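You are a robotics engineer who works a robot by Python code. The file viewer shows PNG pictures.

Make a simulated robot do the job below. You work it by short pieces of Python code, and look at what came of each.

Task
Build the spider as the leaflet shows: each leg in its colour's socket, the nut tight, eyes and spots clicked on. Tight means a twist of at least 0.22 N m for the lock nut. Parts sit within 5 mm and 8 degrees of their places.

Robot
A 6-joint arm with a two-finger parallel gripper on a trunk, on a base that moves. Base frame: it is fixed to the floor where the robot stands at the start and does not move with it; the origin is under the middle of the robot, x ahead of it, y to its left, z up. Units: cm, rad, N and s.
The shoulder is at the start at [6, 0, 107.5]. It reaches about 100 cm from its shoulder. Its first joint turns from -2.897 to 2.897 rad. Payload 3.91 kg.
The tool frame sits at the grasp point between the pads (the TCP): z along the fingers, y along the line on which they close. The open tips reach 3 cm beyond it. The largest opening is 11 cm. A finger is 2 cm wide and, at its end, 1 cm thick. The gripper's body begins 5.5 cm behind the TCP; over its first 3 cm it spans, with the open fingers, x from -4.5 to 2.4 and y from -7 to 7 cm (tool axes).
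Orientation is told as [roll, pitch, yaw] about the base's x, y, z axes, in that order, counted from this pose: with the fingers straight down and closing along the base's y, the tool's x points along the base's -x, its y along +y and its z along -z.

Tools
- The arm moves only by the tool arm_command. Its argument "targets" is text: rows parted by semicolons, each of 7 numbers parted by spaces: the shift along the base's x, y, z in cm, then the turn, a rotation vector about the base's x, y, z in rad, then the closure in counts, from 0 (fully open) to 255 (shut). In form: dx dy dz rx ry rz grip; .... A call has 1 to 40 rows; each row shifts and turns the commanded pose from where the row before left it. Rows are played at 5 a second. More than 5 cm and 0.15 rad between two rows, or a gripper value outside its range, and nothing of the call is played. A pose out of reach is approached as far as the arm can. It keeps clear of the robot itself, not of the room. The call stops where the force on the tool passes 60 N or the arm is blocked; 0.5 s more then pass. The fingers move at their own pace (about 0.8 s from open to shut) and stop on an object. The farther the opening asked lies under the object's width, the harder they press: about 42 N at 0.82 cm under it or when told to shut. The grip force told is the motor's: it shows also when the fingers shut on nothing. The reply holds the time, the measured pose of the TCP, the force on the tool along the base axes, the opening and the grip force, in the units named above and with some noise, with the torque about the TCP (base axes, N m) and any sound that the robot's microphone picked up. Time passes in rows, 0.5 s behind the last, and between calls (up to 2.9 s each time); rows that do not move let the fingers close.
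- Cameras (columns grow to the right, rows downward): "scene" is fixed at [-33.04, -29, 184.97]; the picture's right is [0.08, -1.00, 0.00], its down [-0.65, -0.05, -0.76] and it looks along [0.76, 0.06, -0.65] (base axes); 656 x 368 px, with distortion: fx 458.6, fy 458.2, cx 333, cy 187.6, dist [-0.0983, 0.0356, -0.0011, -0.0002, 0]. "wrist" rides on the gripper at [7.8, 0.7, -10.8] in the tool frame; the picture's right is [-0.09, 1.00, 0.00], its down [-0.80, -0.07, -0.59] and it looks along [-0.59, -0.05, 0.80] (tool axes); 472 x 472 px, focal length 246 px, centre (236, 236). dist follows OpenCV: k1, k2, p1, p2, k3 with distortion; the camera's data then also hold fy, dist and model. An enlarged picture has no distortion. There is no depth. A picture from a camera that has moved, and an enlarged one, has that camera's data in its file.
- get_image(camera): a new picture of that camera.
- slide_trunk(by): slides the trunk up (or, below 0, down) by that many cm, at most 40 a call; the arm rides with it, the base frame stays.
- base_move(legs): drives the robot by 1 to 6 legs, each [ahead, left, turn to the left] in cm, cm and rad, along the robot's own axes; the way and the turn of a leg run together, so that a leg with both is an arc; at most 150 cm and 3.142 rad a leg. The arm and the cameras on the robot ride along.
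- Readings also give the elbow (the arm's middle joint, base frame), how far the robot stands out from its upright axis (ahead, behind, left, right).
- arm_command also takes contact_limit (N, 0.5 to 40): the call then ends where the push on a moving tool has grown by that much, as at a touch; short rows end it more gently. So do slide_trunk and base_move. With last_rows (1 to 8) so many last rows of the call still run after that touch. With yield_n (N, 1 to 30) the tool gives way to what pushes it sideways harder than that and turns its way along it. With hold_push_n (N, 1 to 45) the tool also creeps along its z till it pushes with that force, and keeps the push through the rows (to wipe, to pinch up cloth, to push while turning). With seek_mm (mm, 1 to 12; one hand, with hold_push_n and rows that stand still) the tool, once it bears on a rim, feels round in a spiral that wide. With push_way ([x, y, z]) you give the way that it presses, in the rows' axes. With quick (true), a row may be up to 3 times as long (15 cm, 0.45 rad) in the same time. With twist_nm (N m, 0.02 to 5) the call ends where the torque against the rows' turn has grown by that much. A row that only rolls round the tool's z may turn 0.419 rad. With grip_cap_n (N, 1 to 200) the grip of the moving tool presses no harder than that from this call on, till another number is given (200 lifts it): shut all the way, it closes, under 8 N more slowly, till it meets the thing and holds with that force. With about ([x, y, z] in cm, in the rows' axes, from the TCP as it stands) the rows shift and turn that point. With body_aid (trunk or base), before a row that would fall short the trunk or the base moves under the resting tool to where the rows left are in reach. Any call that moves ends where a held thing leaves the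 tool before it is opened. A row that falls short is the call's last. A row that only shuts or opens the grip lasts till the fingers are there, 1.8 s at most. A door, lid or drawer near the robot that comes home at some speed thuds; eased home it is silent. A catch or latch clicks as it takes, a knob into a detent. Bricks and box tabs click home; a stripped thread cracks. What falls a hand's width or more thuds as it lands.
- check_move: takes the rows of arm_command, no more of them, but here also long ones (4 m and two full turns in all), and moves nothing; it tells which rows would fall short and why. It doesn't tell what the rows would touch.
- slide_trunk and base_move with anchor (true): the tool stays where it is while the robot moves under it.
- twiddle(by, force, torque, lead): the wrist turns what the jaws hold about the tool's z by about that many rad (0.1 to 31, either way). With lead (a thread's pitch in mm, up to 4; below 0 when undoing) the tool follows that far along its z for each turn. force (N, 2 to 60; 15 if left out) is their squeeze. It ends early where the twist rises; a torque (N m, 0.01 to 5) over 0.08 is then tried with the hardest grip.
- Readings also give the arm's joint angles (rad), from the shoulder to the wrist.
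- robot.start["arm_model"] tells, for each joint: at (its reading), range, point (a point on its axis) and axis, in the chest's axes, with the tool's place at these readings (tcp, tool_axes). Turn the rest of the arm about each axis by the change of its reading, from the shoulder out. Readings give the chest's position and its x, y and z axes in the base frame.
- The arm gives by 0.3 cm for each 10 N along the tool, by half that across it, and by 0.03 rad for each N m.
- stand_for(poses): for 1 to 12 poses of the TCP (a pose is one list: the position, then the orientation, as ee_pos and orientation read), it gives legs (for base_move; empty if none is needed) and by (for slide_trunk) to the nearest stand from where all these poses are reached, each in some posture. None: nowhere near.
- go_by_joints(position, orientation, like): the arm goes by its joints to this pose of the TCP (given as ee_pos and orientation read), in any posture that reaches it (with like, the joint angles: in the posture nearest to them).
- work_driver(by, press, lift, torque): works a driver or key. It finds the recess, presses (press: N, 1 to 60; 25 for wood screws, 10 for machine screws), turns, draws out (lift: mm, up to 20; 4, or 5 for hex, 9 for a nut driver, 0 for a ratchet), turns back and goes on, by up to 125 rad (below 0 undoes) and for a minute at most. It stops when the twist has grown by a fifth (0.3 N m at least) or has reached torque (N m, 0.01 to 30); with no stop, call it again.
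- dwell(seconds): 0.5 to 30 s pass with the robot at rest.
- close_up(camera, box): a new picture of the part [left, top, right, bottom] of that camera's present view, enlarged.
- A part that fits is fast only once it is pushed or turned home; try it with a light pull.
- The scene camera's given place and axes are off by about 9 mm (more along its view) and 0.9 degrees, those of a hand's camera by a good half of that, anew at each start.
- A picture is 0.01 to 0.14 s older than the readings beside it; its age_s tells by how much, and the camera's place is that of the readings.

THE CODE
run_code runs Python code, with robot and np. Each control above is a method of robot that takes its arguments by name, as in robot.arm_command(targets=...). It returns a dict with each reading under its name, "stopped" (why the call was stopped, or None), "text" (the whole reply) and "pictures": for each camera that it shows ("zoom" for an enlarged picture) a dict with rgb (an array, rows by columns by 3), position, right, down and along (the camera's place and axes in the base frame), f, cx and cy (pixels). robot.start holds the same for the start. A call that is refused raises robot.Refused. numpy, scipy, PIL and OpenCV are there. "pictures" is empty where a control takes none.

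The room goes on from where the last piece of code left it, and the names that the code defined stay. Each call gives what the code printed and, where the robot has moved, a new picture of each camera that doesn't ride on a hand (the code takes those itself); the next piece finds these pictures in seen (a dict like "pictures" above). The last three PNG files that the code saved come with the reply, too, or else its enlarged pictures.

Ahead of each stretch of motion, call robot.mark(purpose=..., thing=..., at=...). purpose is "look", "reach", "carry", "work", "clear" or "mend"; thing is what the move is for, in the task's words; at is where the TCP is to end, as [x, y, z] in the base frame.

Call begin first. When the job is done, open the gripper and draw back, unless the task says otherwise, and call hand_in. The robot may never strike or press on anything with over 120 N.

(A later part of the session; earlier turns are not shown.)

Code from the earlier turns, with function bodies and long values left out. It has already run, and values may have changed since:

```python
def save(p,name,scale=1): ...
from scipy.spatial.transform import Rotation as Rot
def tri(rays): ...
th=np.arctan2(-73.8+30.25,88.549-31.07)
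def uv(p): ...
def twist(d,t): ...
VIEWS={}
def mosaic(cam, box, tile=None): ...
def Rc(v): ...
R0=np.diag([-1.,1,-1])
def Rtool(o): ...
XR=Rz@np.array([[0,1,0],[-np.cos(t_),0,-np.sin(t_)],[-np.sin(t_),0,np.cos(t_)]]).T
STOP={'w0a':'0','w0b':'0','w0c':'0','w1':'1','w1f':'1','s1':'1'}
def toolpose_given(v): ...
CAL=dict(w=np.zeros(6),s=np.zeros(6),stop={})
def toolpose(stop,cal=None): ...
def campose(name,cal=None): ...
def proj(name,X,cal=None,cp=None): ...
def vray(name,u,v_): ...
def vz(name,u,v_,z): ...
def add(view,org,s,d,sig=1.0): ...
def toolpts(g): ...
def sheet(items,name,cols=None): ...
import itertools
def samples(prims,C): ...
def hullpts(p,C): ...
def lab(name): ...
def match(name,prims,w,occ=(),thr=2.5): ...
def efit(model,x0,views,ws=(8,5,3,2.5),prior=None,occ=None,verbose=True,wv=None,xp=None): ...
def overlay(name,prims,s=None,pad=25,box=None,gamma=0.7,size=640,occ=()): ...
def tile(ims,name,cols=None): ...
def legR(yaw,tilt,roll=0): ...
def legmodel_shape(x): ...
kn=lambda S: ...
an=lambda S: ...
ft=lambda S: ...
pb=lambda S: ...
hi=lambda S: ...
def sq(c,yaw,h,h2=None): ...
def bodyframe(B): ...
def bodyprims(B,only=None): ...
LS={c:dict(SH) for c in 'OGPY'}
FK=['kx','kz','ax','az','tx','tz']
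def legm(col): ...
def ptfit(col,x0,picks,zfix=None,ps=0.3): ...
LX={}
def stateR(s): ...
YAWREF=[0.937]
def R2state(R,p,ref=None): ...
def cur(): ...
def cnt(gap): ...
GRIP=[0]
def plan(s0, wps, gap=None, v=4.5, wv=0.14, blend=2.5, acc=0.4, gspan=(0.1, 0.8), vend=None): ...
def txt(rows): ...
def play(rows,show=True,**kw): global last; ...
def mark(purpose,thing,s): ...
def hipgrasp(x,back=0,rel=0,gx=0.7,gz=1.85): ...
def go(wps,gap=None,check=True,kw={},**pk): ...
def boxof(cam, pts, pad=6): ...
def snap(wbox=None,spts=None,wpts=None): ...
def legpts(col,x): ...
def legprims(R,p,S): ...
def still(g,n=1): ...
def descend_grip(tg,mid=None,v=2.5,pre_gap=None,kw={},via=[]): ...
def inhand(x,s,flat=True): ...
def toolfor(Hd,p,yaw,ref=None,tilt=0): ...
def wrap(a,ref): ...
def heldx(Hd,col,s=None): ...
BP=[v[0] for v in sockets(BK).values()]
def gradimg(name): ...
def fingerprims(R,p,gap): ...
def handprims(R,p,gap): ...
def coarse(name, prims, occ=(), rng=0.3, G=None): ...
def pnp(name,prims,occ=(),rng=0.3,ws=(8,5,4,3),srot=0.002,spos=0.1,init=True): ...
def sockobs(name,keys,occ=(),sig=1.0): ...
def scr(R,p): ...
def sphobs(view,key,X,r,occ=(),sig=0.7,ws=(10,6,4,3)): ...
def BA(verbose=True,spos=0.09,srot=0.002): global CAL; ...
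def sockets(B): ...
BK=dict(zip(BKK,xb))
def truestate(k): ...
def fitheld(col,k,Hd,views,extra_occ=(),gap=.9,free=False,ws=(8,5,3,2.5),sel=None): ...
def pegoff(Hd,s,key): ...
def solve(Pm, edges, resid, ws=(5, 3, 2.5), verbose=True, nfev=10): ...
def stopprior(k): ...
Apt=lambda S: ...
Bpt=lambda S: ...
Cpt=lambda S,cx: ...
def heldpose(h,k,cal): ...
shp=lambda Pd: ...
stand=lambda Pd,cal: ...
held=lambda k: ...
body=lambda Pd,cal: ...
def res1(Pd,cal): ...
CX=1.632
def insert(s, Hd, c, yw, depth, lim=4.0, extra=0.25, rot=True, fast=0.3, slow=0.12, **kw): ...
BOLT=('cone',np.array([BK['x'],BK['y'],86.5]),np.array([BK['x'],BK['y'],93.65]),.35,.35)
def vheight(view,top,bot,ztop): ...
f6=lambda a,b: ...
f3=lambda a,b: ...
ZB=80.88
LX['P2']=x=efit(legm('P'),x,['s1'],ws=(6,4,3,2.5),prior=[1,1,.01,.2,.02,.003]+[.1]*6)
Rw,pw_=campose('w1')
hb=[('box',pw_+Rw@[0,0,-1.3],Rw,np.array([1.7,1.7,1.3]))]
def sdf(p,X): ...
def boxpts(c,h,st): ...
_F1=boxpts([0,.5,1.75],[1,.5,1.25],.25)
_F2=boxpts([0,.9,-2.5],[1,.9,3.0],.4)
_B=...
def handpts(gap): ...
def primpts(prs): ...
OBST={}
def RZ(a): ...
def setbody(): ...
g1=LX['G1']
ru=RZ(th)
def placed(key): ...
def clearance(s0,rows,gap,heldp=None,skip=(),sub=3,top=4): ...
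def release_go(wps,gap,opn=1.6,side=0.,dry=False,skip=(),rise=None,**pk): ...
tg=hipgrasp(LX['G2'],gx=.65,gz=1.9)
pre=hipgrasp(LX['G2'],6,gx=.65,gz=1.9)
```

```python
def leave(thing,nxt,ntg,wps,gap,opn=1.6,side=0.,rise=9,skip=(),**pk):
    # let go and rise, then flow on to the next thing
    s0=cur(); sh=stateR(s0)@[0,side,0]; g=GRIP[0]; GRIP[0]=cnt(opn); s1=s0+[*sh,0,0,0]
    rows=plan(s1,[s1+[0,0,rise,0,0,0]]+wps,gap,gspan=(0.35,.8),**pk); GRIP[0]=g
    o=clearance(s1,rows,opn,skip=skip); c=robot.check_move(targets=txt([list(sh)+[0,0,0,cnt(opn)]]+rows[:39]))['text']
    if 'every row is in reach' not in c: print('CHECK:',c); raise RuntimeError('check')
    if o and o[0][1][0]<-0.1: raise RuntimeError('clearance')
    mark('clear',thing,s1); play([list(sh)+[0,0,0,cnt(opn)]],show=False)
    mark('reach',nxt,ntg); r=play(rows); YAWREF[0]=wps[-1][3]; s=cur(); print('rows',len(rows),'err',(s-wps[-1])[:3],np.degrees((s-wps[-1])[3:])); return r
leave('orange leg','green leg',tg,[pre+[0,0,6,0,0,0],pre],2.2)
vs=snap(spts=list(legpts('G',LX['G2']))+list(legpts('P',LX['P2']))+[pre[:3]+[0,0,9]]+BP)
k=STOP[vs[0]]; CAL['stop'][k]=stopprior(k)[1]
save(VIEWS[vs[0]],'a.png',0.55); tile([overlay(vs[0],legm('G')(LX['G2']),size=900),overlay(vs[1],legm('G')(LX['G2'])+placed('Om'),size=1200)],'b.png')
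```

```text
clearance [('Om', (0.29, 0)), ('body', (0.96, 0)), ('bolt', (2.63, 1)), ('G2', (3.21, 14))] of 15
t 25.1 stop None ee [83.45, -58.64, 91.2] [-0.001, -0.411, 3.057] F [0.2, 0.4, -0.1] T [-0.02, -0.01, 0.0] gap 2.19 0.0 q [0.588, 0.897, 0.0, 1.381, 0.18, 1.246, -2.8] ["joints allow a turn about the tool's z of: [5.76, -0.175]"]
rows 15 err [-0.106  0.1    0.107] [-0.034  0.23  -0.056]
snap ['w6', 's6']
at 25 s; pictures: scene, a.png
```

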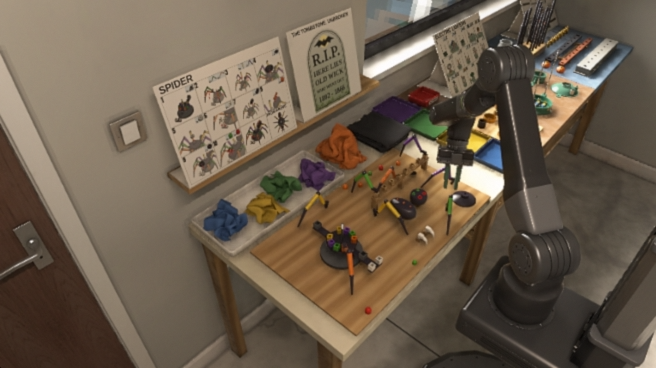

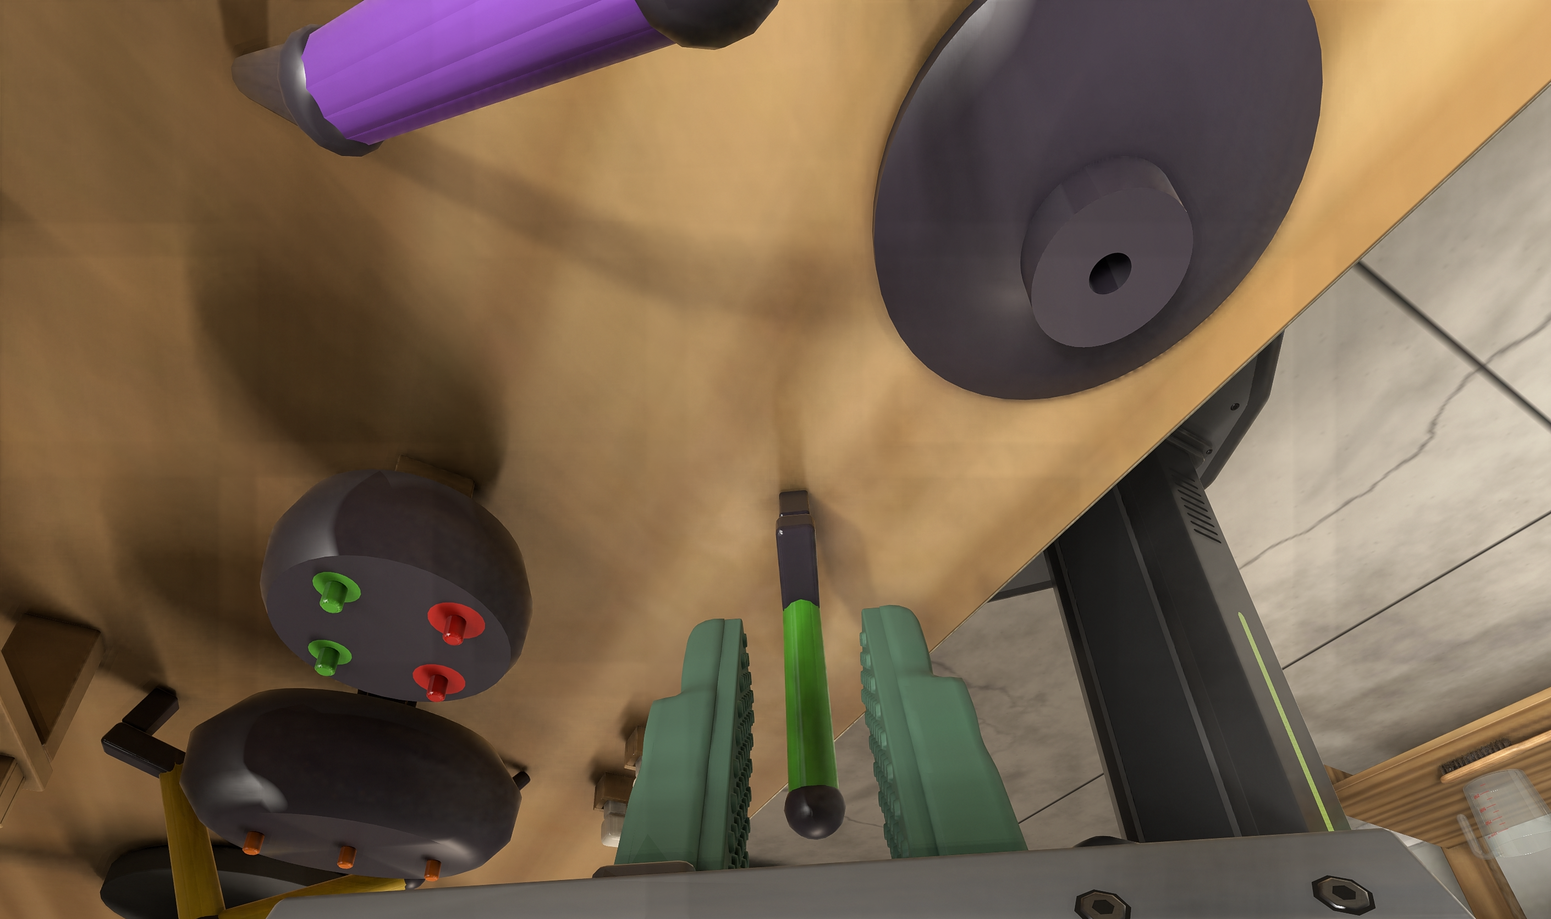

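```python
def refit(n,vs,extra=(),gap=2.2,zsd=.05,ssd=.03,ws=(8,5,3),old=(),rollsd=.004):
    k=STOP[vs[0]]; x=LX[n]; R_,p_=toolpose(k); oc=handprims(R_,p_,gap)+list(extra)
    m=lambda Pd,cal:legm(n[0])(np.concatenate([Pd['x'],Pd['sh']]))
    Pm={'x':(x[:6],list(x[:5])+[0],[.5,.5,zsd,.05,.02,rollsd]),'sh':(x[6:],x[6:],ssd),'stop:'+k:stopprior(k)}
    Pd,sg=solve(Pm,[(v,m,oc,.6 if v[0]=='w' else 1) for v in vs]+[(v,m,o,.7) for v,o in old],lambda Pd,cal:[0],ws=ws,nfev=8)
    xn=np.concatenate([Pd['x'],Pd['sh']]); print(n,xn[:3],np.degrees(xn[3:6]),xn[6:],'moved',xn[:3]-x[:3],'stop',Pd['stop:'+k][3:]); LX[n]=xn; OBST[n]=legm(n[0])(xn)
refit('G2',vs)
tile([overlay(vs[0],legm('G')(LX['G2']),size=900),overlay(vs[1],legm('G')(LX['G2']),size=900),overlay(vs[1],placed('Om'),size=900)][::1][:2],'a.png'); tile([overlay(vs[1],placed('Om'),size=800,pad=60)],'b.png')
```

```text
edges [('w6', 78, 0.4), ('s6', 94, 0.23)]
  pts [0.]
G2 [ 79.515 -58.439  81.063] [175.393  23.495   0.174] [ 5.442  6.648  8.88   1.714 10.134 -4.209] moved [-0.058  0.039  0.046] stop [ 0.142 -0.103 -0.127]
at 25 s; pictures: a.png, b.png
```

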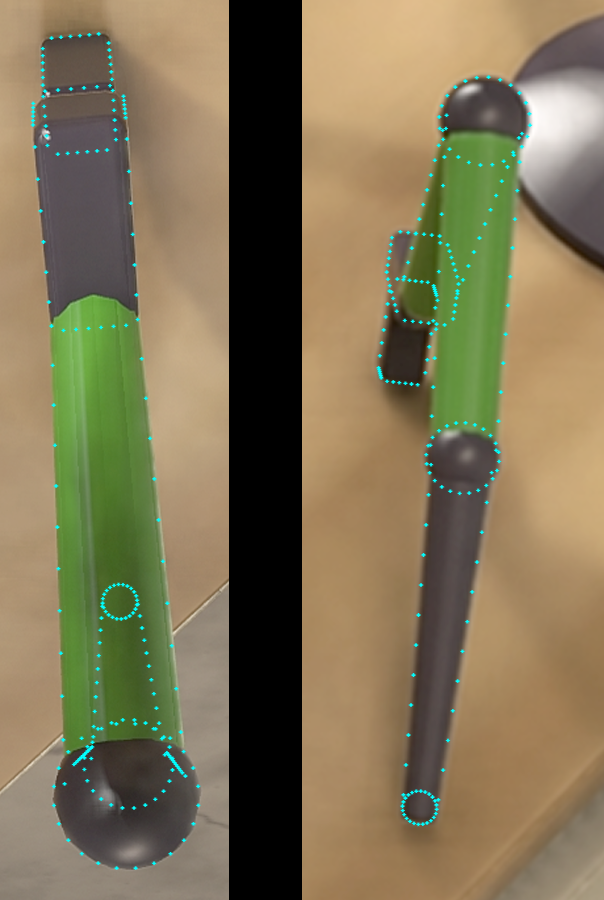

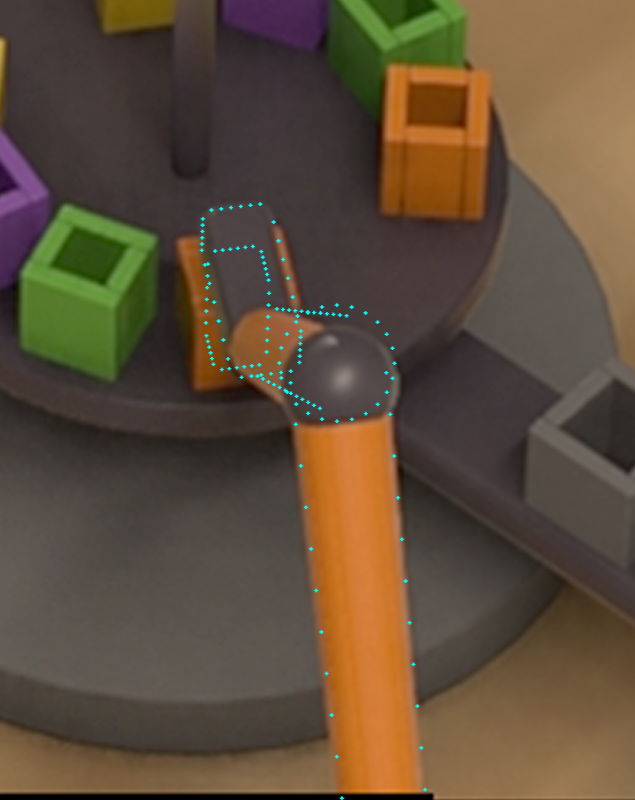

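```python
def check(rows):
    c=robot.check_move(targets=txt(rows[:40]))['text']
    if 'every row is in reach' not in c: print('CHECK:',c); raise RuntimeError('check')
def grip(s0,tg,pre_gap=1.5,gap=2.2,via=[],skip=(),v=2.5,kw={},shut=255):
    rows=plan(s0,list(via)+[tg],v=v,wv=0.1,acc=0.4,vend=0.2,blend=1.5); o=clearance(s0,rows,gap,skip=skip); check(rows)
    if o and o[0][1][0]<0.05: raise RuntimeError('clearance')
    r=play(rows+still(cnt(pre_gap))+still(shut,2),**kw); YAWREF[0]=tg[3]; return r
def carry(s0,wps,heldp,gap,skip=(),**pk):
    rows=plan(s0,wps,**pk); o=clearance(s0,rows,gap,heldp,skip=skip); check(rows)
    r=play(rows); YAWREF[0]=wps[-1][3]; return r
def legheldpts(col,Hd): return primpts(legprims(Hd[0],Hd[1],LS[col]))
def sockocc(): return [BOLT]+[p for k in OBST if k in sockets(BK) for p in OBST[k]]
def preview(col,Hd,key,gap=.9,wbox=[60,0,440,280],rng=.3):
    s=cur(); vs=snap(wbox=wbox,spts=list(legpts(col,heldx(Hd,col,s)))+BP+[s[:3]+[0,0,9]]); k=STOP[vs[0]]; CAL['stop'][k]=stopprior(k)[1]; R_,p_=toolpose(k)
    pnp(vs[0],bodyprims(BK,[q for q in sockets(BK) if q not in OBST]),handprims(R_,p_,gap)+legprims(R_@Hd[0],p_+R_@Hd[1],LS[col])+sockocc(),rng=rng); pegoff(Hd,truestate(k),key)
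    return vs,k
def showheld(vs,k,col,Hd,key,name='a.png'):
    R_,p_=toolpose(k); pr=legprims(R_@Hd[0],p_+R_@Hd[1],LS[col]); q=proj(vs[0],p_+R_@Hd[1]); b=[int(q[0])-140,int(q[1])-160,int(q[0])+140,int(q[1])+290]
    tile([overlay(vs[0],pr[:3]+bodyprims(BK,[key]),s=2.5,box=b,gamma=.5),overlay(vs[1],pr+bodyprims(BK,[key]),size=950,pad=40)],name); print('box',b,'s 2.5')
tg=hipgrasp(LX['G2'],gx=.7,gz=1.9); r=grip(truestate(k),tg)
assert 0.7<r['finger_gap']<1.05
HD=inhand(LX['G2'],tg); del OBST['G2']; OBST['Om']=legprims(legR(sockets(BK)['Om'][1],-.045,0),sockets(BK)['Om'][0]-[0,0,1.6],LS['O'])
c,yw,_,_=sockets(BK)['Gm']; yw=wrap(yw,3); tgt=toolfor(HD,c+[0,0,0.9],yw)
up=tg+[1.5,0,14,0,-.15,0]; ov=tgt+[0,0,10.5,0,0,0]; mid=(up+ov)/2; mid[2]=ov[2]+1.5
rows=plan(tg,[up,mid,ov,tgt],blend=[4,8,3],vend=.25); clearance(tg,rows[1:],.9,legheldpts('G',HD)) if False else clearance(tg,rows,.9,legheldpts('G',HD),skip=['board'],top=6)
```

```text
clearance [('G2', (0.61, 3)), ('board', (1.81, 4)), ('P2', (2.01, 4)), ('cap', (2.59, 3))] of 5
t 27.7 stop None ee [80.89, -58.44, 85.87] [-0.004, -0.411, 3.061] F [-0.8, -0.6, 0.1] T [0.02, -0.03, 0.0] gap 0.89 41.8 q [0.569, 0.965, 0.0, 1.459, 0.197, 1.096, -2.817] ['mean force: [-0.02, 0.07, 0.09]', "joints allow a turn about the tool's z of: [5.76, -0.175]"]
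  clearance [('body', (0.9, 17)), ('Om', (1.11, 17)), ('P2', (2.66, 0)), ('bolt', (2.8, 16)), ('cap', (3.11, 0)), ('head', (4.75, 0))] of 18
at 28 s; pictures: scene
```

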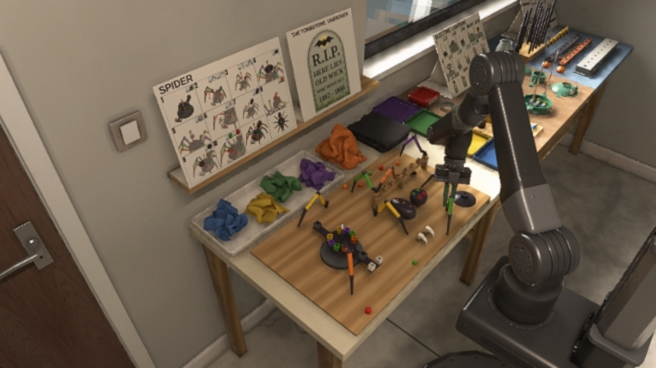

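```python
mark('carry','green leg',toolfor(HD,c-[0,0,1.6],yw))
carry(tg,[up,mid,ov,tgt],legheldpts('G',HD),.9,skip=['board'],blend=[4,8,3],vend=.25)
vs,k=preview('G',HD,'Gm'); showheld(vs,k,'G',HD,'Gm')
```

```text
clearance [('body', (0.9, 17)), ('Om', (1.11, 17)), ('P2', (2.66, 0)), ('bolt', (2.8, 16))] of 18
t 32.3 stop None ee [54.44, -23.36, 93.82] [0.0, 0.002, 2.782] F [0.4, 0.5, -0.3] T [0.01, 0.01, 0.02] gap 0.89 41.8 q [-0.445, 0.771, 0.0, 1.515, -0.003, 0.855, -1.398] ["joints allow a turn about the tool's z of: [4.363, -1.571]"]
snap ['w7', 's7']
  pnp w7 n 427 med 0.33 rot [-1.152  1.62  -2.15 ] pos [ 0.086  0.053 -0.027]
  peg in socket frame [ 0.001 -0.181  0.799] angles zyx [ 0.139 -0.026  0.027]
box [956, 909, 1236, 1359] s 2.5
at 32 s; pictures: scene, a.png
```

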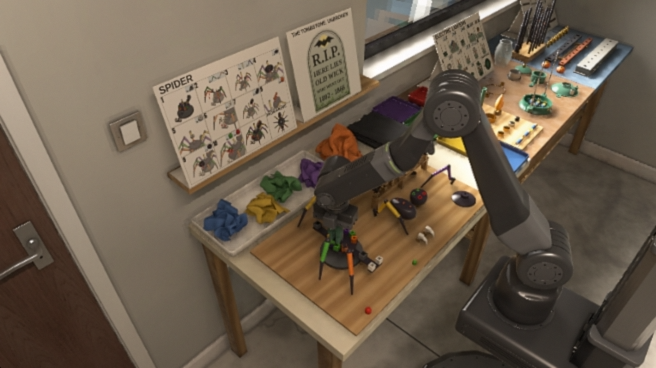

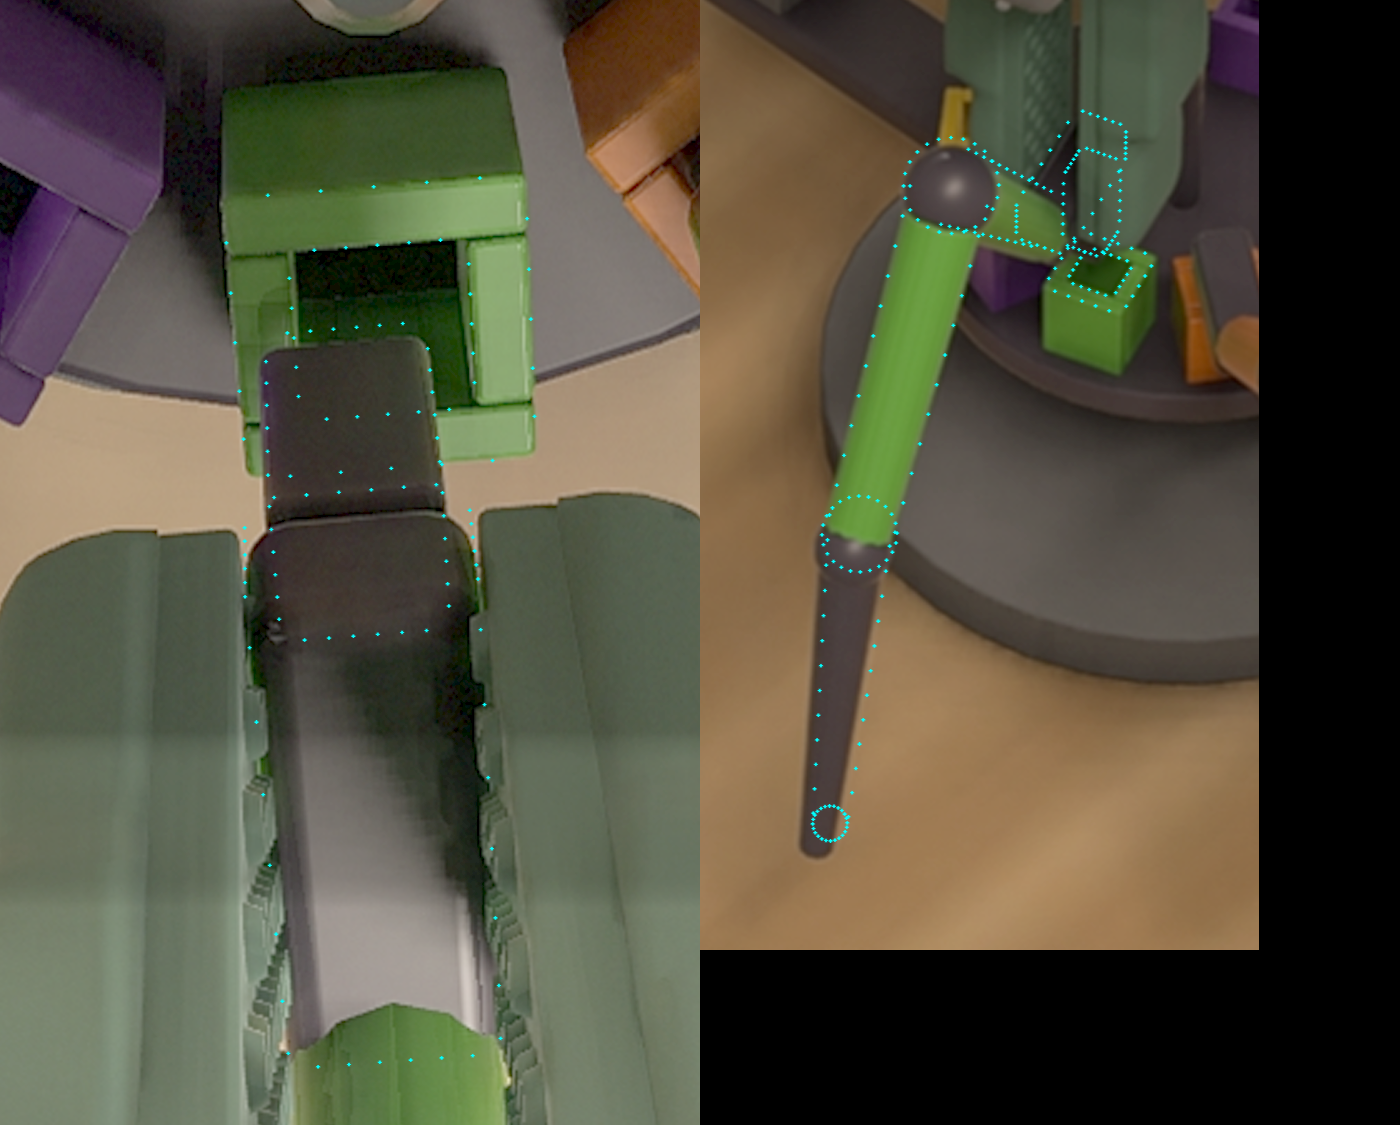

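```python
def heldfit(vs,k,col,Hd,key,org,picks,s=2.5,gap=.9,ssd=.08,zsd=.1,ysd=.03,ws=(12,7,4,2.5),rsd=(.01,.03,.01),extra=[]):
    B=R0 if Hd[0][0,0]<0 else R0@np.diag([-1.,-1,1]); h0=np.array([*Hd[1],*Rot.from_matrix(B.T@Hd[0]).as_euler('ZYX')]); sh=[LS[col][q] for q in FK]; R_,p_=toolpose(k)
    HH=lambda h:(B@Rot.from_euler('ZYX',h[3:]).as_matrix(),h[:3])
    def pose(Pd): Hn=HH(Pd['h']); return R_@Hn[0],p_+R_@Hn[1]
    SS=lambda Pd:dict(LS[col],**dict(zip(FK,Pd['sh'])))
    m=lambda Pd,cal:legprims(*pose(Pd),SS(Pd))
    def rs(Pd,cal):
        R,p=pose(Pd); S=SS(Pd); r=[0]
        for nm,q in picks.items():
            L=dict(A=Apt(S),B=Bpt(S),C=Cpt(S,CX))[nm]; r+=list((proj(vs[0],p+R@L)-(np.array(org)+np.array(q)/s))/(.7 if nm!='C' else 1.5))
        return r
    Pd,sg=solve({'h':(h0,h0,[.2,ysd,zsd,*rsd]),'sh':(sh,sh,ssd)},[(vs[1],m,handprims(R_,p_,gap)+sockocc(),1)]+[(v,m,o,w) for v,o,w in extra],rs,ws=ws)
    print('  h',Pd['h'][:3],np.degrees(Pd['h'][3:]),'sd',sg['h'][:3],np.degrees(sg['h'][3:]),'shape',Pd['sh'],Pd['sh']-sh); LS[col].update(zip(FK,Pd['sh'])); Hn=HH(Pd['h']); pegoff(Hn,truestate(k),key); return Hn
HD2=heldfit(vs,k,'G',HD,'Gm',(956,909),dict(A=(343,341),B=(358,516),C=(394,1003)))
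showheld(vs,k,'G',HD2,'Gm')
```

```text
edges [('s7', 79, 0.12)]
  pts [ 0.  -0.2  1.1  0.5 -1.3 -0.5  0.9]
  h [ 0.626 -0.02   4.951] [-0.5    1.513 -0.831] sd [0.013 0.006 0.023] [0.124 0.295 0.169] shape [ 5.332  6.69   8.865  1.746 10.256 -4.299] [-0.142  0.078 -0.002 -0.005  0.183 -0.064]
  peg in socket frame [ 0.075 -0.201  0.748] angles zyx [-0.36   1.487 -0.804]
box [954, 913, 1234, 1363] s 2.5
at 32 s; pictures: a.png
```

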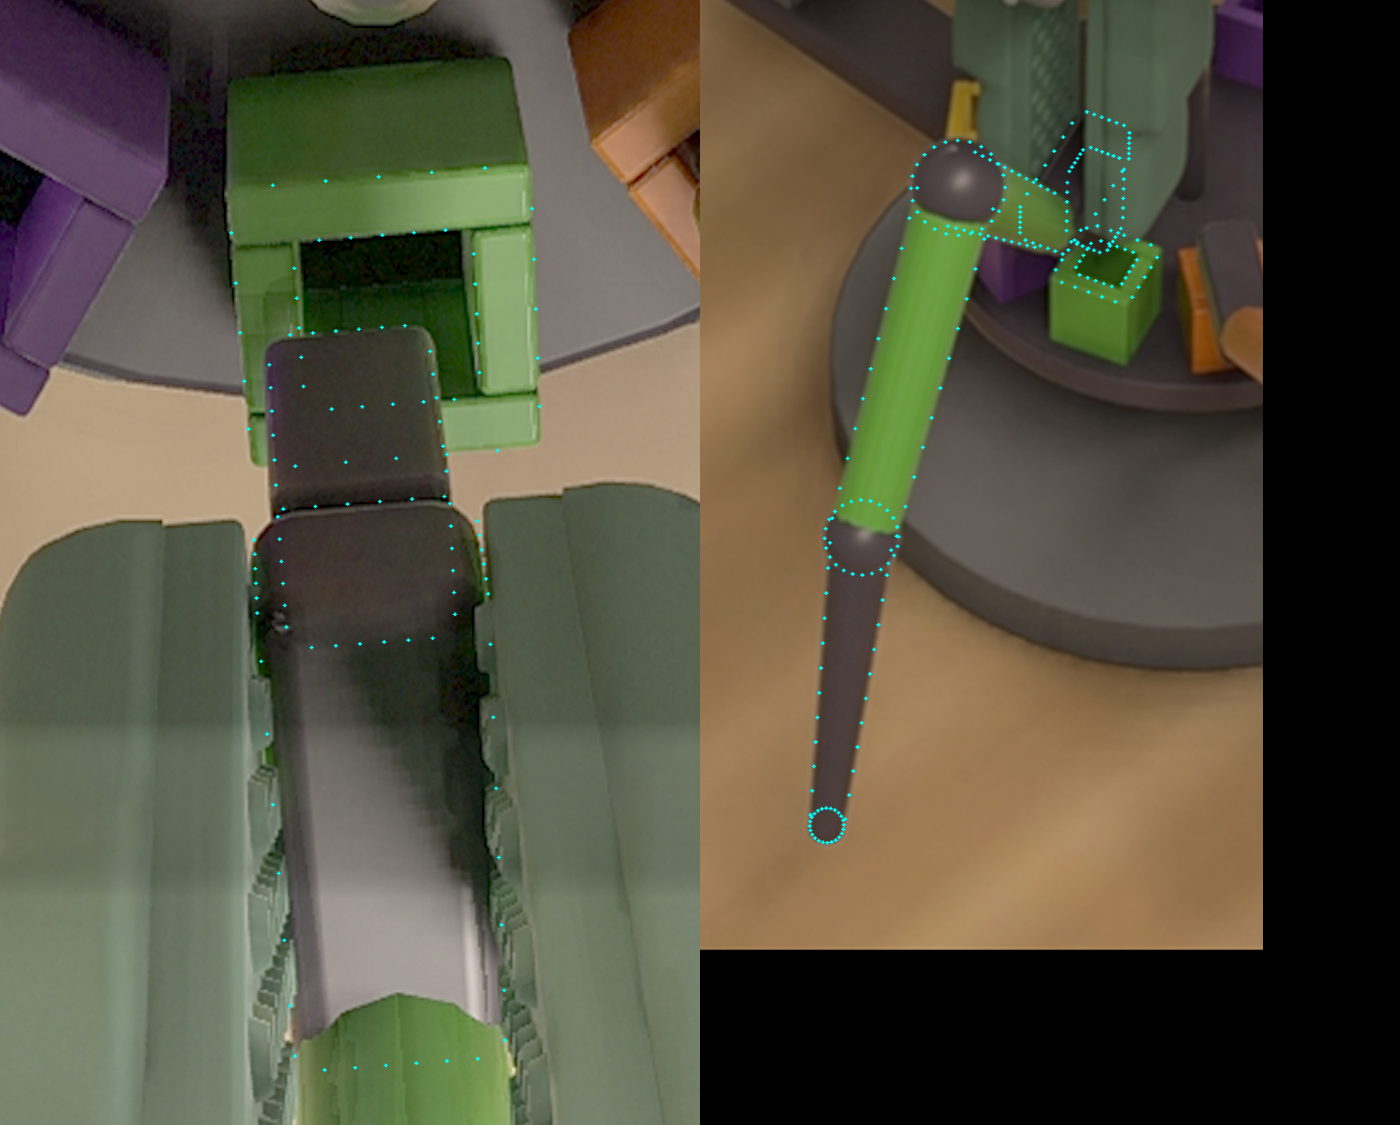

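```python
def after(col,Hd,key,gap=.9,name='a.png'):
    s=cur(); vs=snap(wbox=[100,30,400,280],spts=list(legpts(col,heldx(Hd,col,s)))+BP+[s[:3]+[0,0,9]]); k=STOP[vs[0]]; CAL['stop'][k]=stopprior(k)[1]; R_,p_=toolpose(k)
    pnp(vs[0],bodyprims(BK,[q for q in sockets(BK) if q not in OBST and q!=key]),handprims(R_,p_,gap)+legprims(R_@Hd[0],p_+R_@Hd[1],LS[col])+sockocc()); pegoff(Hd,truestate(k),key)
    R_,p_=toolpose(k); pr=legprims(R_@Hd[0],p_+R_@Hd[1],LS[col]); q=proj(vs[0],p_+R_@Hd[1])
    tile([overlay(vs[0],pr[:2],s=1.5,box=[q[0]-300,q[1]-200,q[0]+300,q[1]+350],gamma=.5),overlay(vs[1],pr,size=850,pad=60)],name); return vs,k
fin=toolfor(HD2,c-[0,0,1.6],yw); clearance(fin,still(255),.9); clearance(fin,still(255),1.3)
r=insert(truestate(k),HD2,c,yw,1.6)
vs,k=after('G',HD2,'Gm')
```

```text
clearance [('Om', (0.1, 0)), ('body', (0.32, 0)), ('bolt', (2.64, 0)), ('board', (7.55, 0))] of 1
  clearance [('Om', (-0.07, 0)), ('body', (0.32, 0)), ('bolt', (2.67, 0)), ('board', (7.55, 0))] of 1
  insert d [ 0.143 -0.198  0.014] rot [-0.222  1.676  0.35 ] h 0.75 rows 17
t 36.4 stop stopped in row 18: the force on the tool changed by as much as was asked; the commanded pose now lies on the row's line, as far along as the tool got ee [54.61, -23.58, 91.52] [0.01, -0.023, 2.781] F [-0.4, 1.1, 0.0] T [0.01, 0.0, 0.0] gap 0.89 42.2 q [-0.431, 0.813, 0.0, 1.517, 0.033, 0.819, -1.438] ["joints allow a turn about the tool's z of: [4.363, -1.571]", "stopped in row 18: the force on the tool changed by as much as was asked; the commanded pose now lies on the row's line, as far along as the tool got"]
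  went 2.3260574885696172 of 2.347875176792732
snap ['w8', 's8']
  pnp w8 n 289 med 0.44 rot [1.851 0.754 0.03 ] pos [ 0.007 -0.008  0.063]
  peg in socket frame [-0.026  0.03  -1.567] angles zyx [-0.371  0.055 -0.19 ]
at 36 s; pictures: scene, a.png
```

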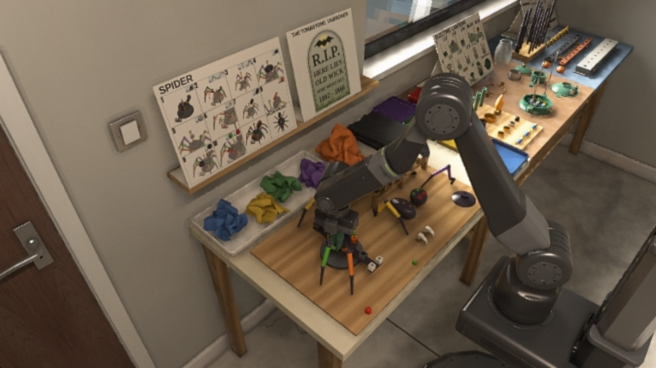

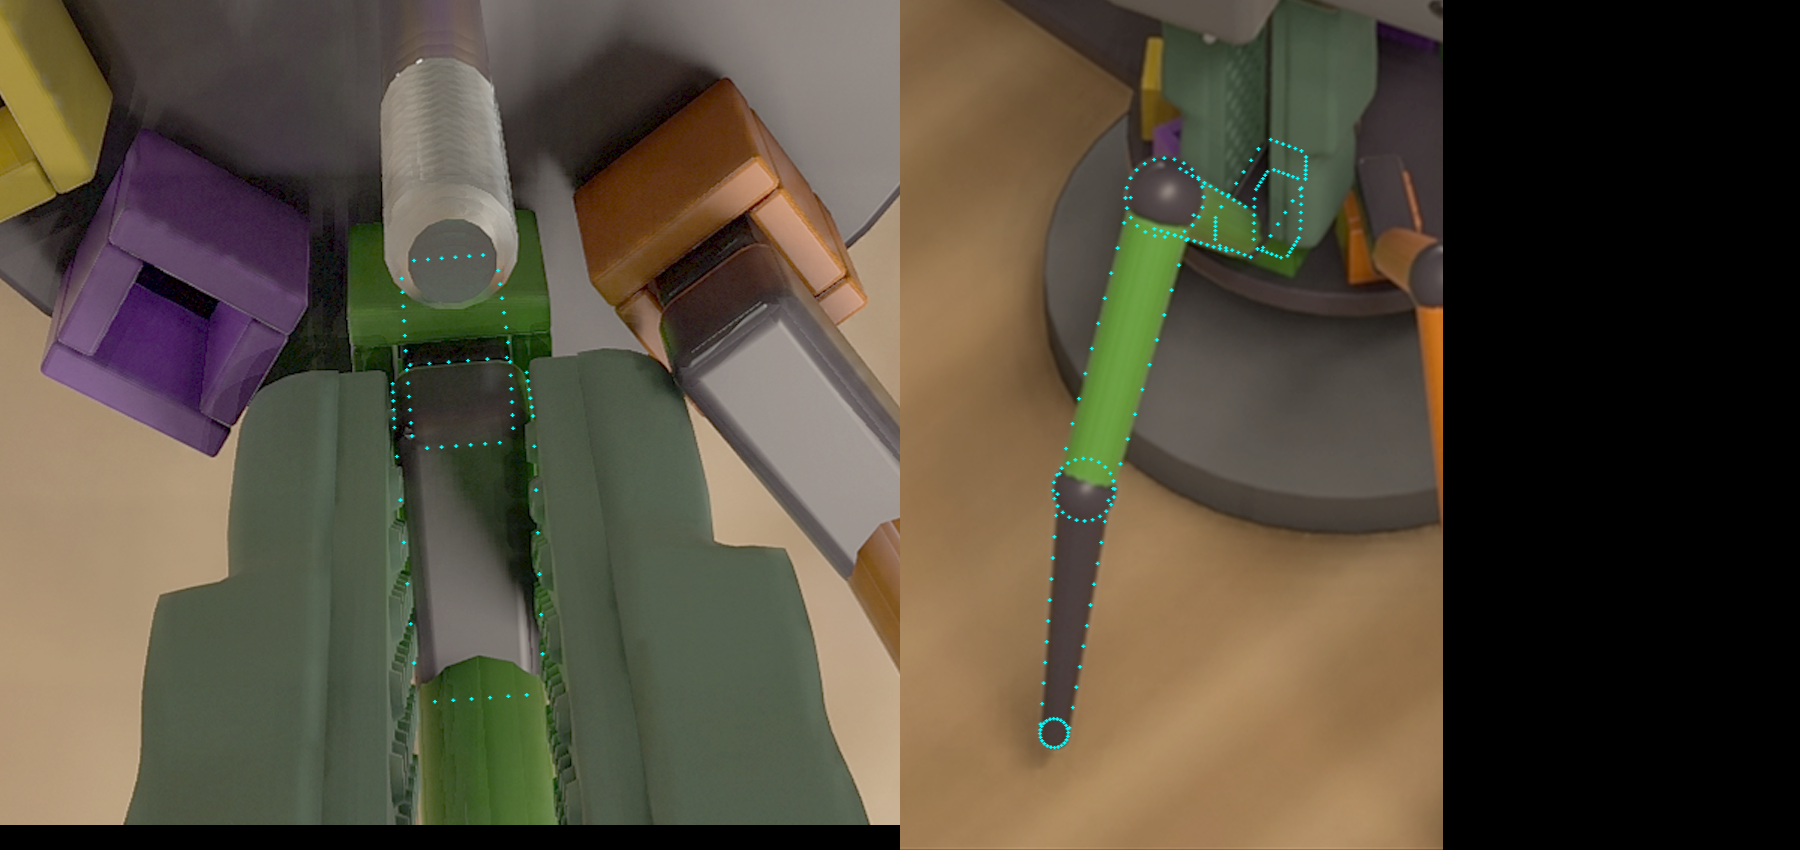

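```python
def seat(key,t=-.045): c,yw,_,_=sockets(BK)[key]; OBST[key]=legprims(legR(yw,t,0),c-[0,0,1.6],LS[key[0]])
seat('Gm')
LX['O2']=np.array([92.55,-42.0,81.01,np.radians(142.3),np.radians(18.3),0]+[LS['O'][q] for q in FK])
LX['O2']=x=efit(legm('O'),LX['O2'],['w1','sR','w0c'],ws=(8,5,3,2.5),prior=[.5,.5,.04,.05,.004,.003]+[.01]*6,occ={v:OBST['rack']+OBST['G1'] for v in ('w1','sR','w0c')})
print(x[:3],uv(x),np.degrees(x[3:6])); OBST['O2']=legm('O')(x)
tile([overlay(v,legm('O')(x)+OBST['rack'][1:6]) for v in ('w1','sR','w0c')],'a.png')
tg=hipgrasp(x,gx=7.9,gz=4.72); pre=hipgrasp(x,5,gx=7.9,gz=4.72)
clearance(pre,plan(pre,[tg]),2.3)
HDp=inhand(x,tg); c,yw,_,_=sockets(BK)['Op']; tgt=toolfor(HDp,c+[0,0,.9],yw); fin=toolfor(HDp,c-[0,0,1.7],yw); print(tgt,np.degrees(tgt[3:]))
s0=cur(); rows=plan(s0,[s0+[0,0,9,0,0,0],pre,tg,tg+[0,0,14,0,0,0],tgt+[0,0,8,0,0,0],fin],v=13,wv=.4,acc=1); print(len(rows),robot.check_move(targets=txt(rows))['text'])
```

```text
fit {'w1': (56, 0.3), 'sR': (48, 0.42), 'w0c': (83, 0.22)}
[ 92.749 -42.126  80.996] [56.334 27.783] [142.262  18.424   0.039]
  clearance [('rack', (0.41, 2)), ('O2', (0.53, 2)), ('board', (6.77, 2)), ('P1', (7.36, 2))] of 3
[ 58.37  -36.514  96.729  -1.565  -0.      0.   ] [-89.648  -0.      0.   ]
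16 every row is in reach
at 36 s; pictures: scene, a.png
```

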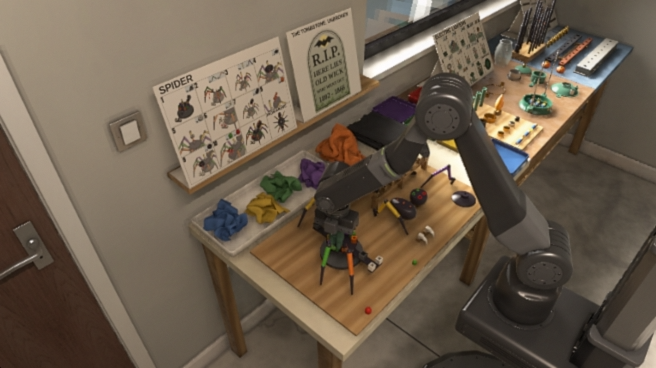

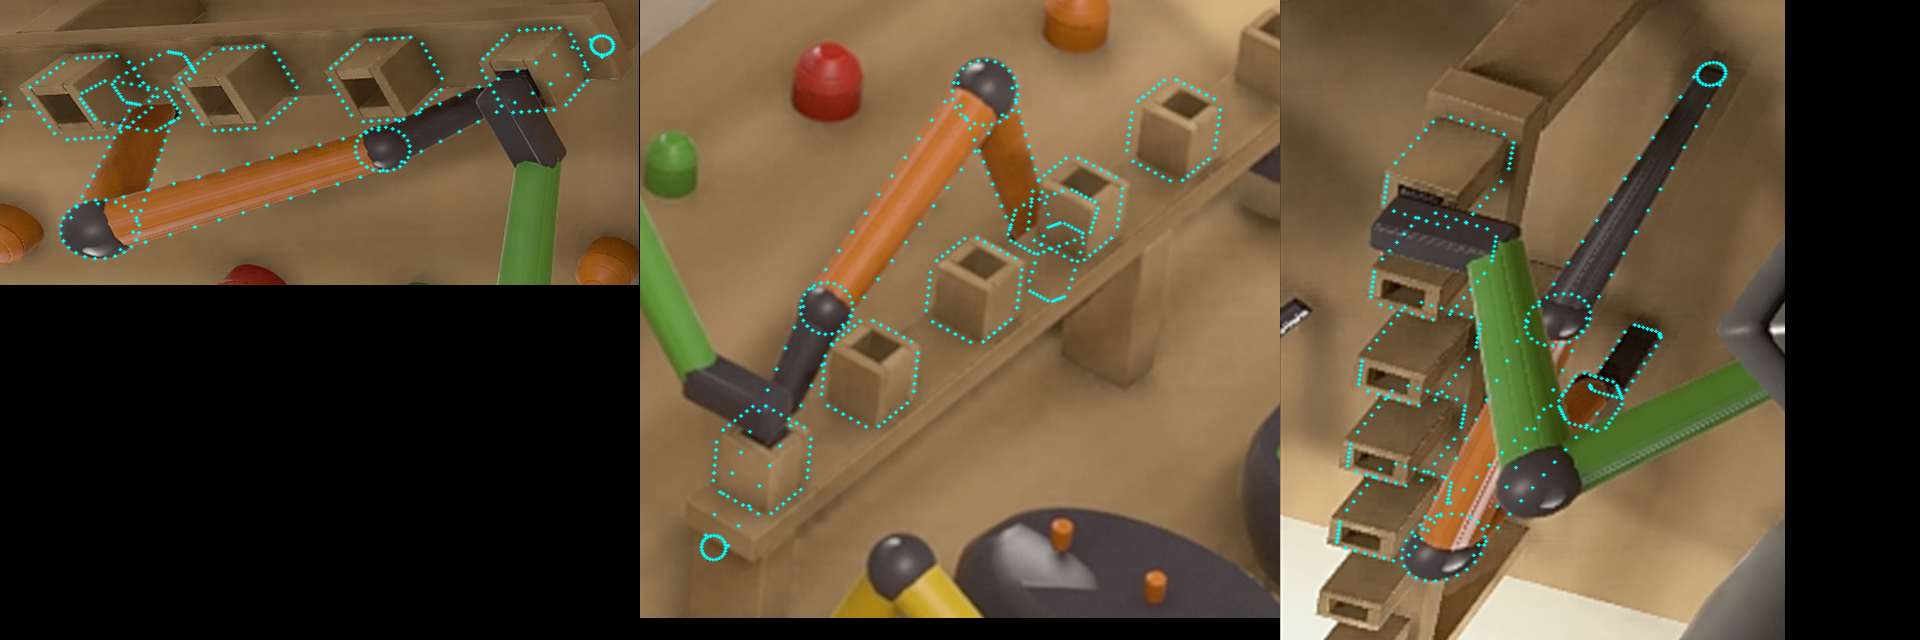

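```python
def leave(thing,nxt,ntg,wps,gap,opn=1.6,side=0.,rise=9,skip=(),s0=None,minc=-0.1,**pk):
    s0=cur() if s0 is None else s0; sh=stateR(s0)@[0,side,0]; g=GRIP[0]; GRIP[0]=cnt(opn); s1=s0+[*sh,0,0,0]
    rows=plan(s1,[s1+[0,0,rise,0,0,0]]+wps,gap,gspan=(0.35,.8),**pk); GRIP[0]=g
    for i in range(len(rows)):
        if sum(r_[2] for r_ in rows[:i])<min(rise-1,7) and i<6: rows[i][6]=cnt(opn)
    o=clearance(s1,rows,opn,skip=skip); check([list(sh)+[0,0,0,cnt(opn)]]+rows)
    if o and o[0][1][0]<minc: raise RuntimeError('clearance')
    mark('clear',thing,s1); play([list(sh)+[0,0,0,cnt(opn)]],show=False)
    mark('reach',nxt,ntg); r=play(rows); YAWREF[0]=wps[-1][3]; s=cur(); print('rows',len(rows),'err',(s-wps[-1])[:3],np.degrees((s-wps[-1])[3:])); return r
leave('green leg','orange leg',tg,[pre+[0,0,5.5,0,0,0],pre],2.4,opn=1.32,side=-.1,s0=truestate(k),rise=9.5)
vs=snap(spts=list(legpts('O',LX['O2']))+list(legpts('G',LX['G1']))+[pre[:3]+[0,0,9]])
k=STOP[vs[0]]; CAL['stop'][k]=stopprior(k)[1]
refit('O2',vs,extra=OBST['rack']+OBST['G1'],gap=2.4,ssd=.01,old=[('w1',OBST['rack']+OBST['G1']),('w0c',OBST['rack']+OBST['G1'])])
save(VIEWS[vs[0]],'a.png',0.55); tile([overlay(v,legm('O')(LX['O2']),size=900) for v in vs],'b.png')
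```

```text
clearance [('Om', (-0.03, 0)), ('Gm', (0.1, 0)), ('body', (0.92, 0)), ('O2', (2.29, 13))] of 14
t 41.0 stop None ee [90.07, -40.0, 95.68] [0.002, -0.322, 2.484] F [-0.1, 0.5, 0.3] T [-0.01, 0.03, 0.0] gap 2.38 0.1 q [0.38, 0.963, 0.0, 1.023, 0.314, 1.285, -2.037] ["joints allow a turn about the tool's z of: [4.887, -0.873]"]
rows 14 err [0.048 0.022 0.114] [0.156 0.073 0.012]
snap ['w9', 's9']
  edges [('w9', 69, 1.53), ('s9', 48, 0.32), ('w1', 56, 0.32), ('w0c', 83, 0.32)]
  pts [0.]
O2 [ 92.748 -42.139  80.991] [142.178  18.415   0.144] [ 6.255  6.818 10.618  2.092 12.511 -3.845] moved [-0.001 -0.013 -0.004] stop [-0.024 -0.009  0.018]
at 41 s; pictures: scene, a.png, b.png
```

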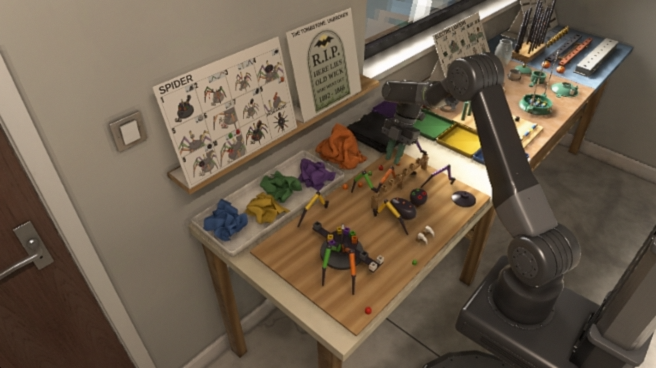

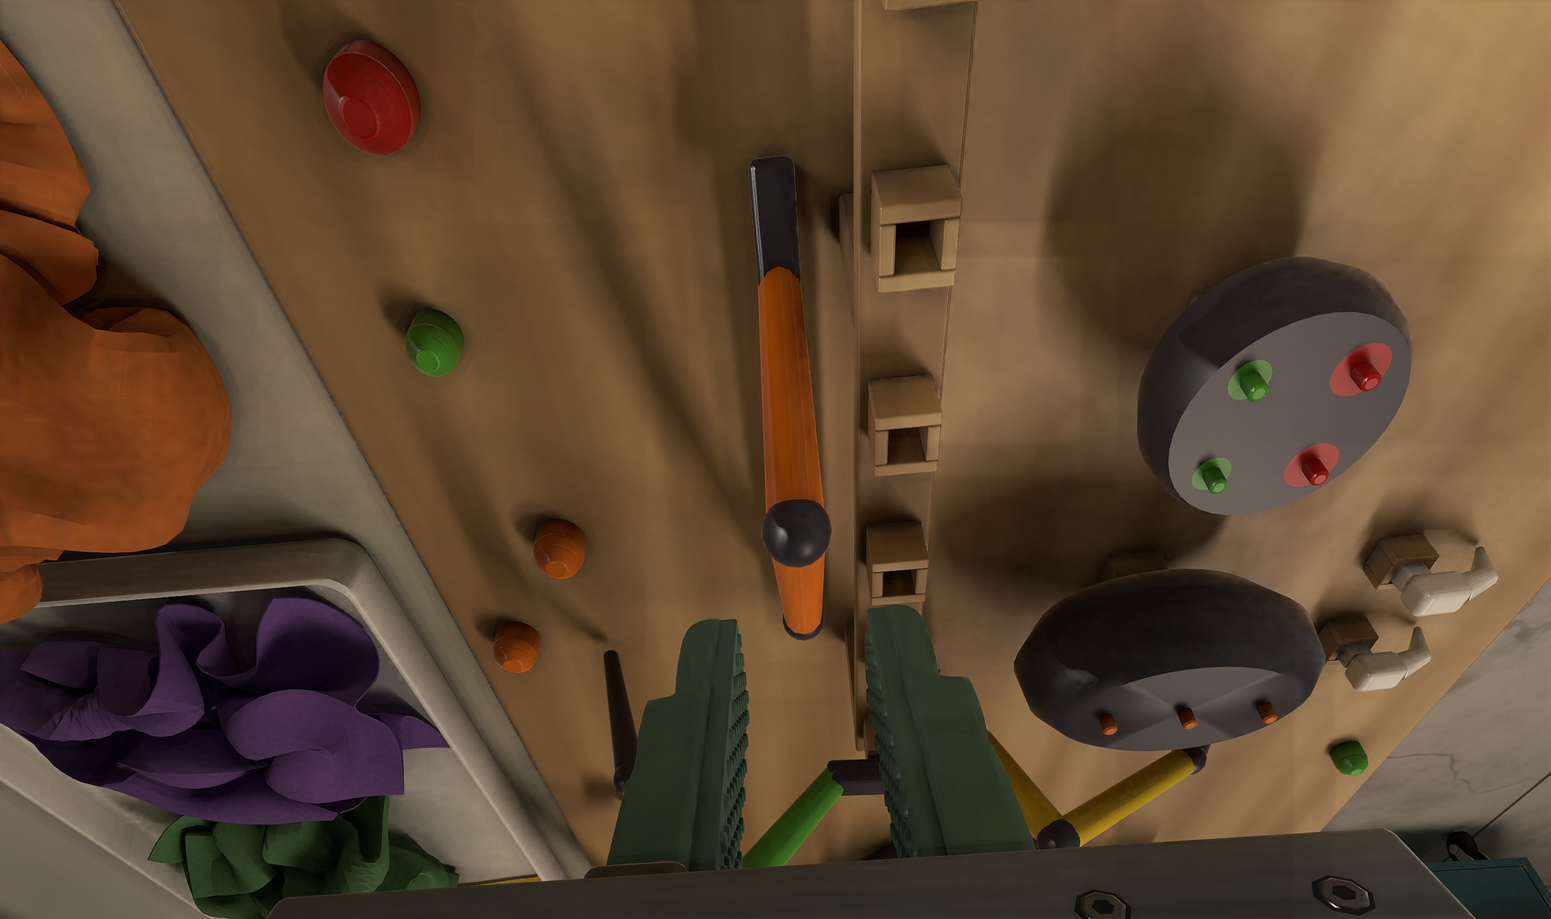

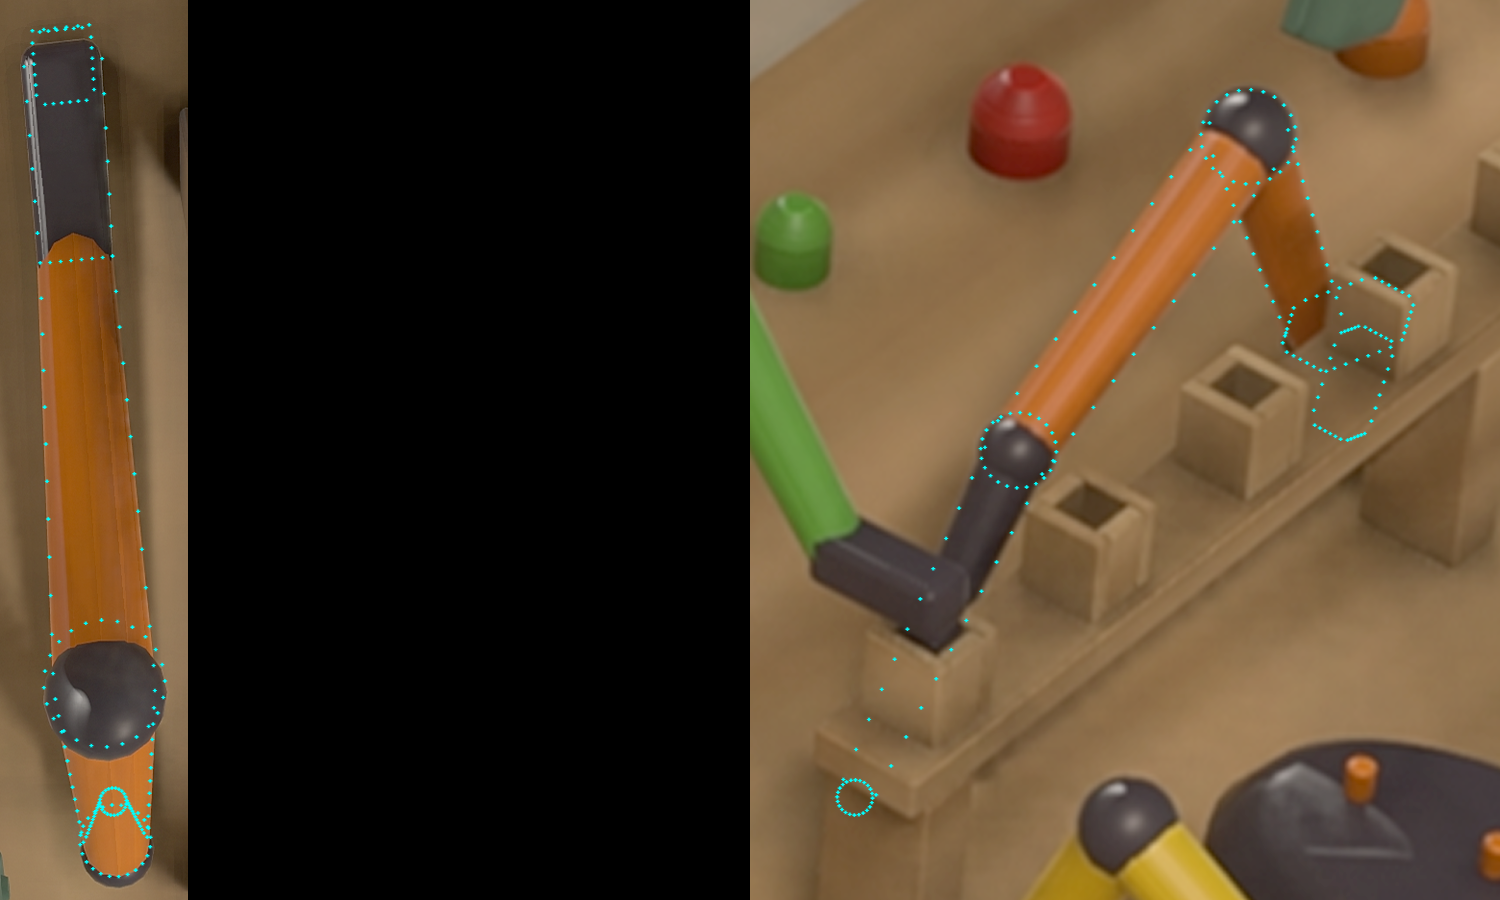

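```python
def relpnp(view,prims,occ=(),rng=.3):
    k=STOP[view]; e0=stopprior(k)[1]; CAL['stop'][k]=e0; cp=campose(view); G=gradimg(view); X,T,M,I=samples(prims,cp[1]); idx=match(view,prims,3,occ,thr=0)[0]
    X,T=X[idx],T[idx]; q=proj(view,X,cp=cp); t=proj(view,X+.01*T,cp=cp)-q; t/=np.linalg.norm(t,axis=1)[:,None]; n=np.stack([-t[:,1],t[:,0]],1); best=(-1,None); Hh,W=G[0].shape[:2]
    d=X.mean(0)-cp[1]; d/=np.linalg.norm(d); e1=np.cross(cp[0][:,1],d); e1/=np.linalg.norm(e1); e2=np.cross(d,e1)
    for a in np.arange(-rng,rng+.001,.02):
        for b in np.arange(-rng,rng+.001,.02):
            q=proj(view,X+a*e1+b*e2,cp=cp); i=np.clip(q[:,1].astype(int),0,Hh-1); j=np.clip(q[:,0].astype(int),0,W-1)
            sc=np.minimum(np.linalg.norm(G[0][i,j]*n[:,:1]+G[1][i,j]*n[:,1:],axis=1),6).mean()
            if sc>best[0]: best=(sc,a*e1+b*e2)
    CAL['stop'][k]=e0-np.array([0,0,0,*best[1]]); print('  coarse',best)
R_,p_=toolpose(k); relpnp(vs[0],legm('O')(LX['O2']),handprims(R_,p_,2.4))
refit('O2',vs,extra=OBST['rack']+OBST['G1'],gap=2.4,ssd=.01,ws=(5,3),old=[('w1',OBST['rack']+OBST['G1']),('w0c',OBST['rack']+OBST['G1'])])
tile([overlay(vs[0],legm('O')(LX['O2'])+OBST['rack'][2:5],size=1000)],'b.png')
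```

```text
coarse (np.float64(4.930075164677431), array([-0.084,  0.078,  0.08 ]))
  edges [('w9', 70, 0.59), ('s9', 48, 0.35), ('w1', 56, 0.39), ('w0c', 83, 0.25)]
  pts [0.]
O2 [ 92.734 -42.123  80.996] [142.226  18.517   0.074] [ 6.256  6.818 10.619  2.092 12.51  -3.844] moved [-0.015  0.016  0.005] stop [ 0.056 -0.07  -0.089]
at 41 s; pictures: b.png
```

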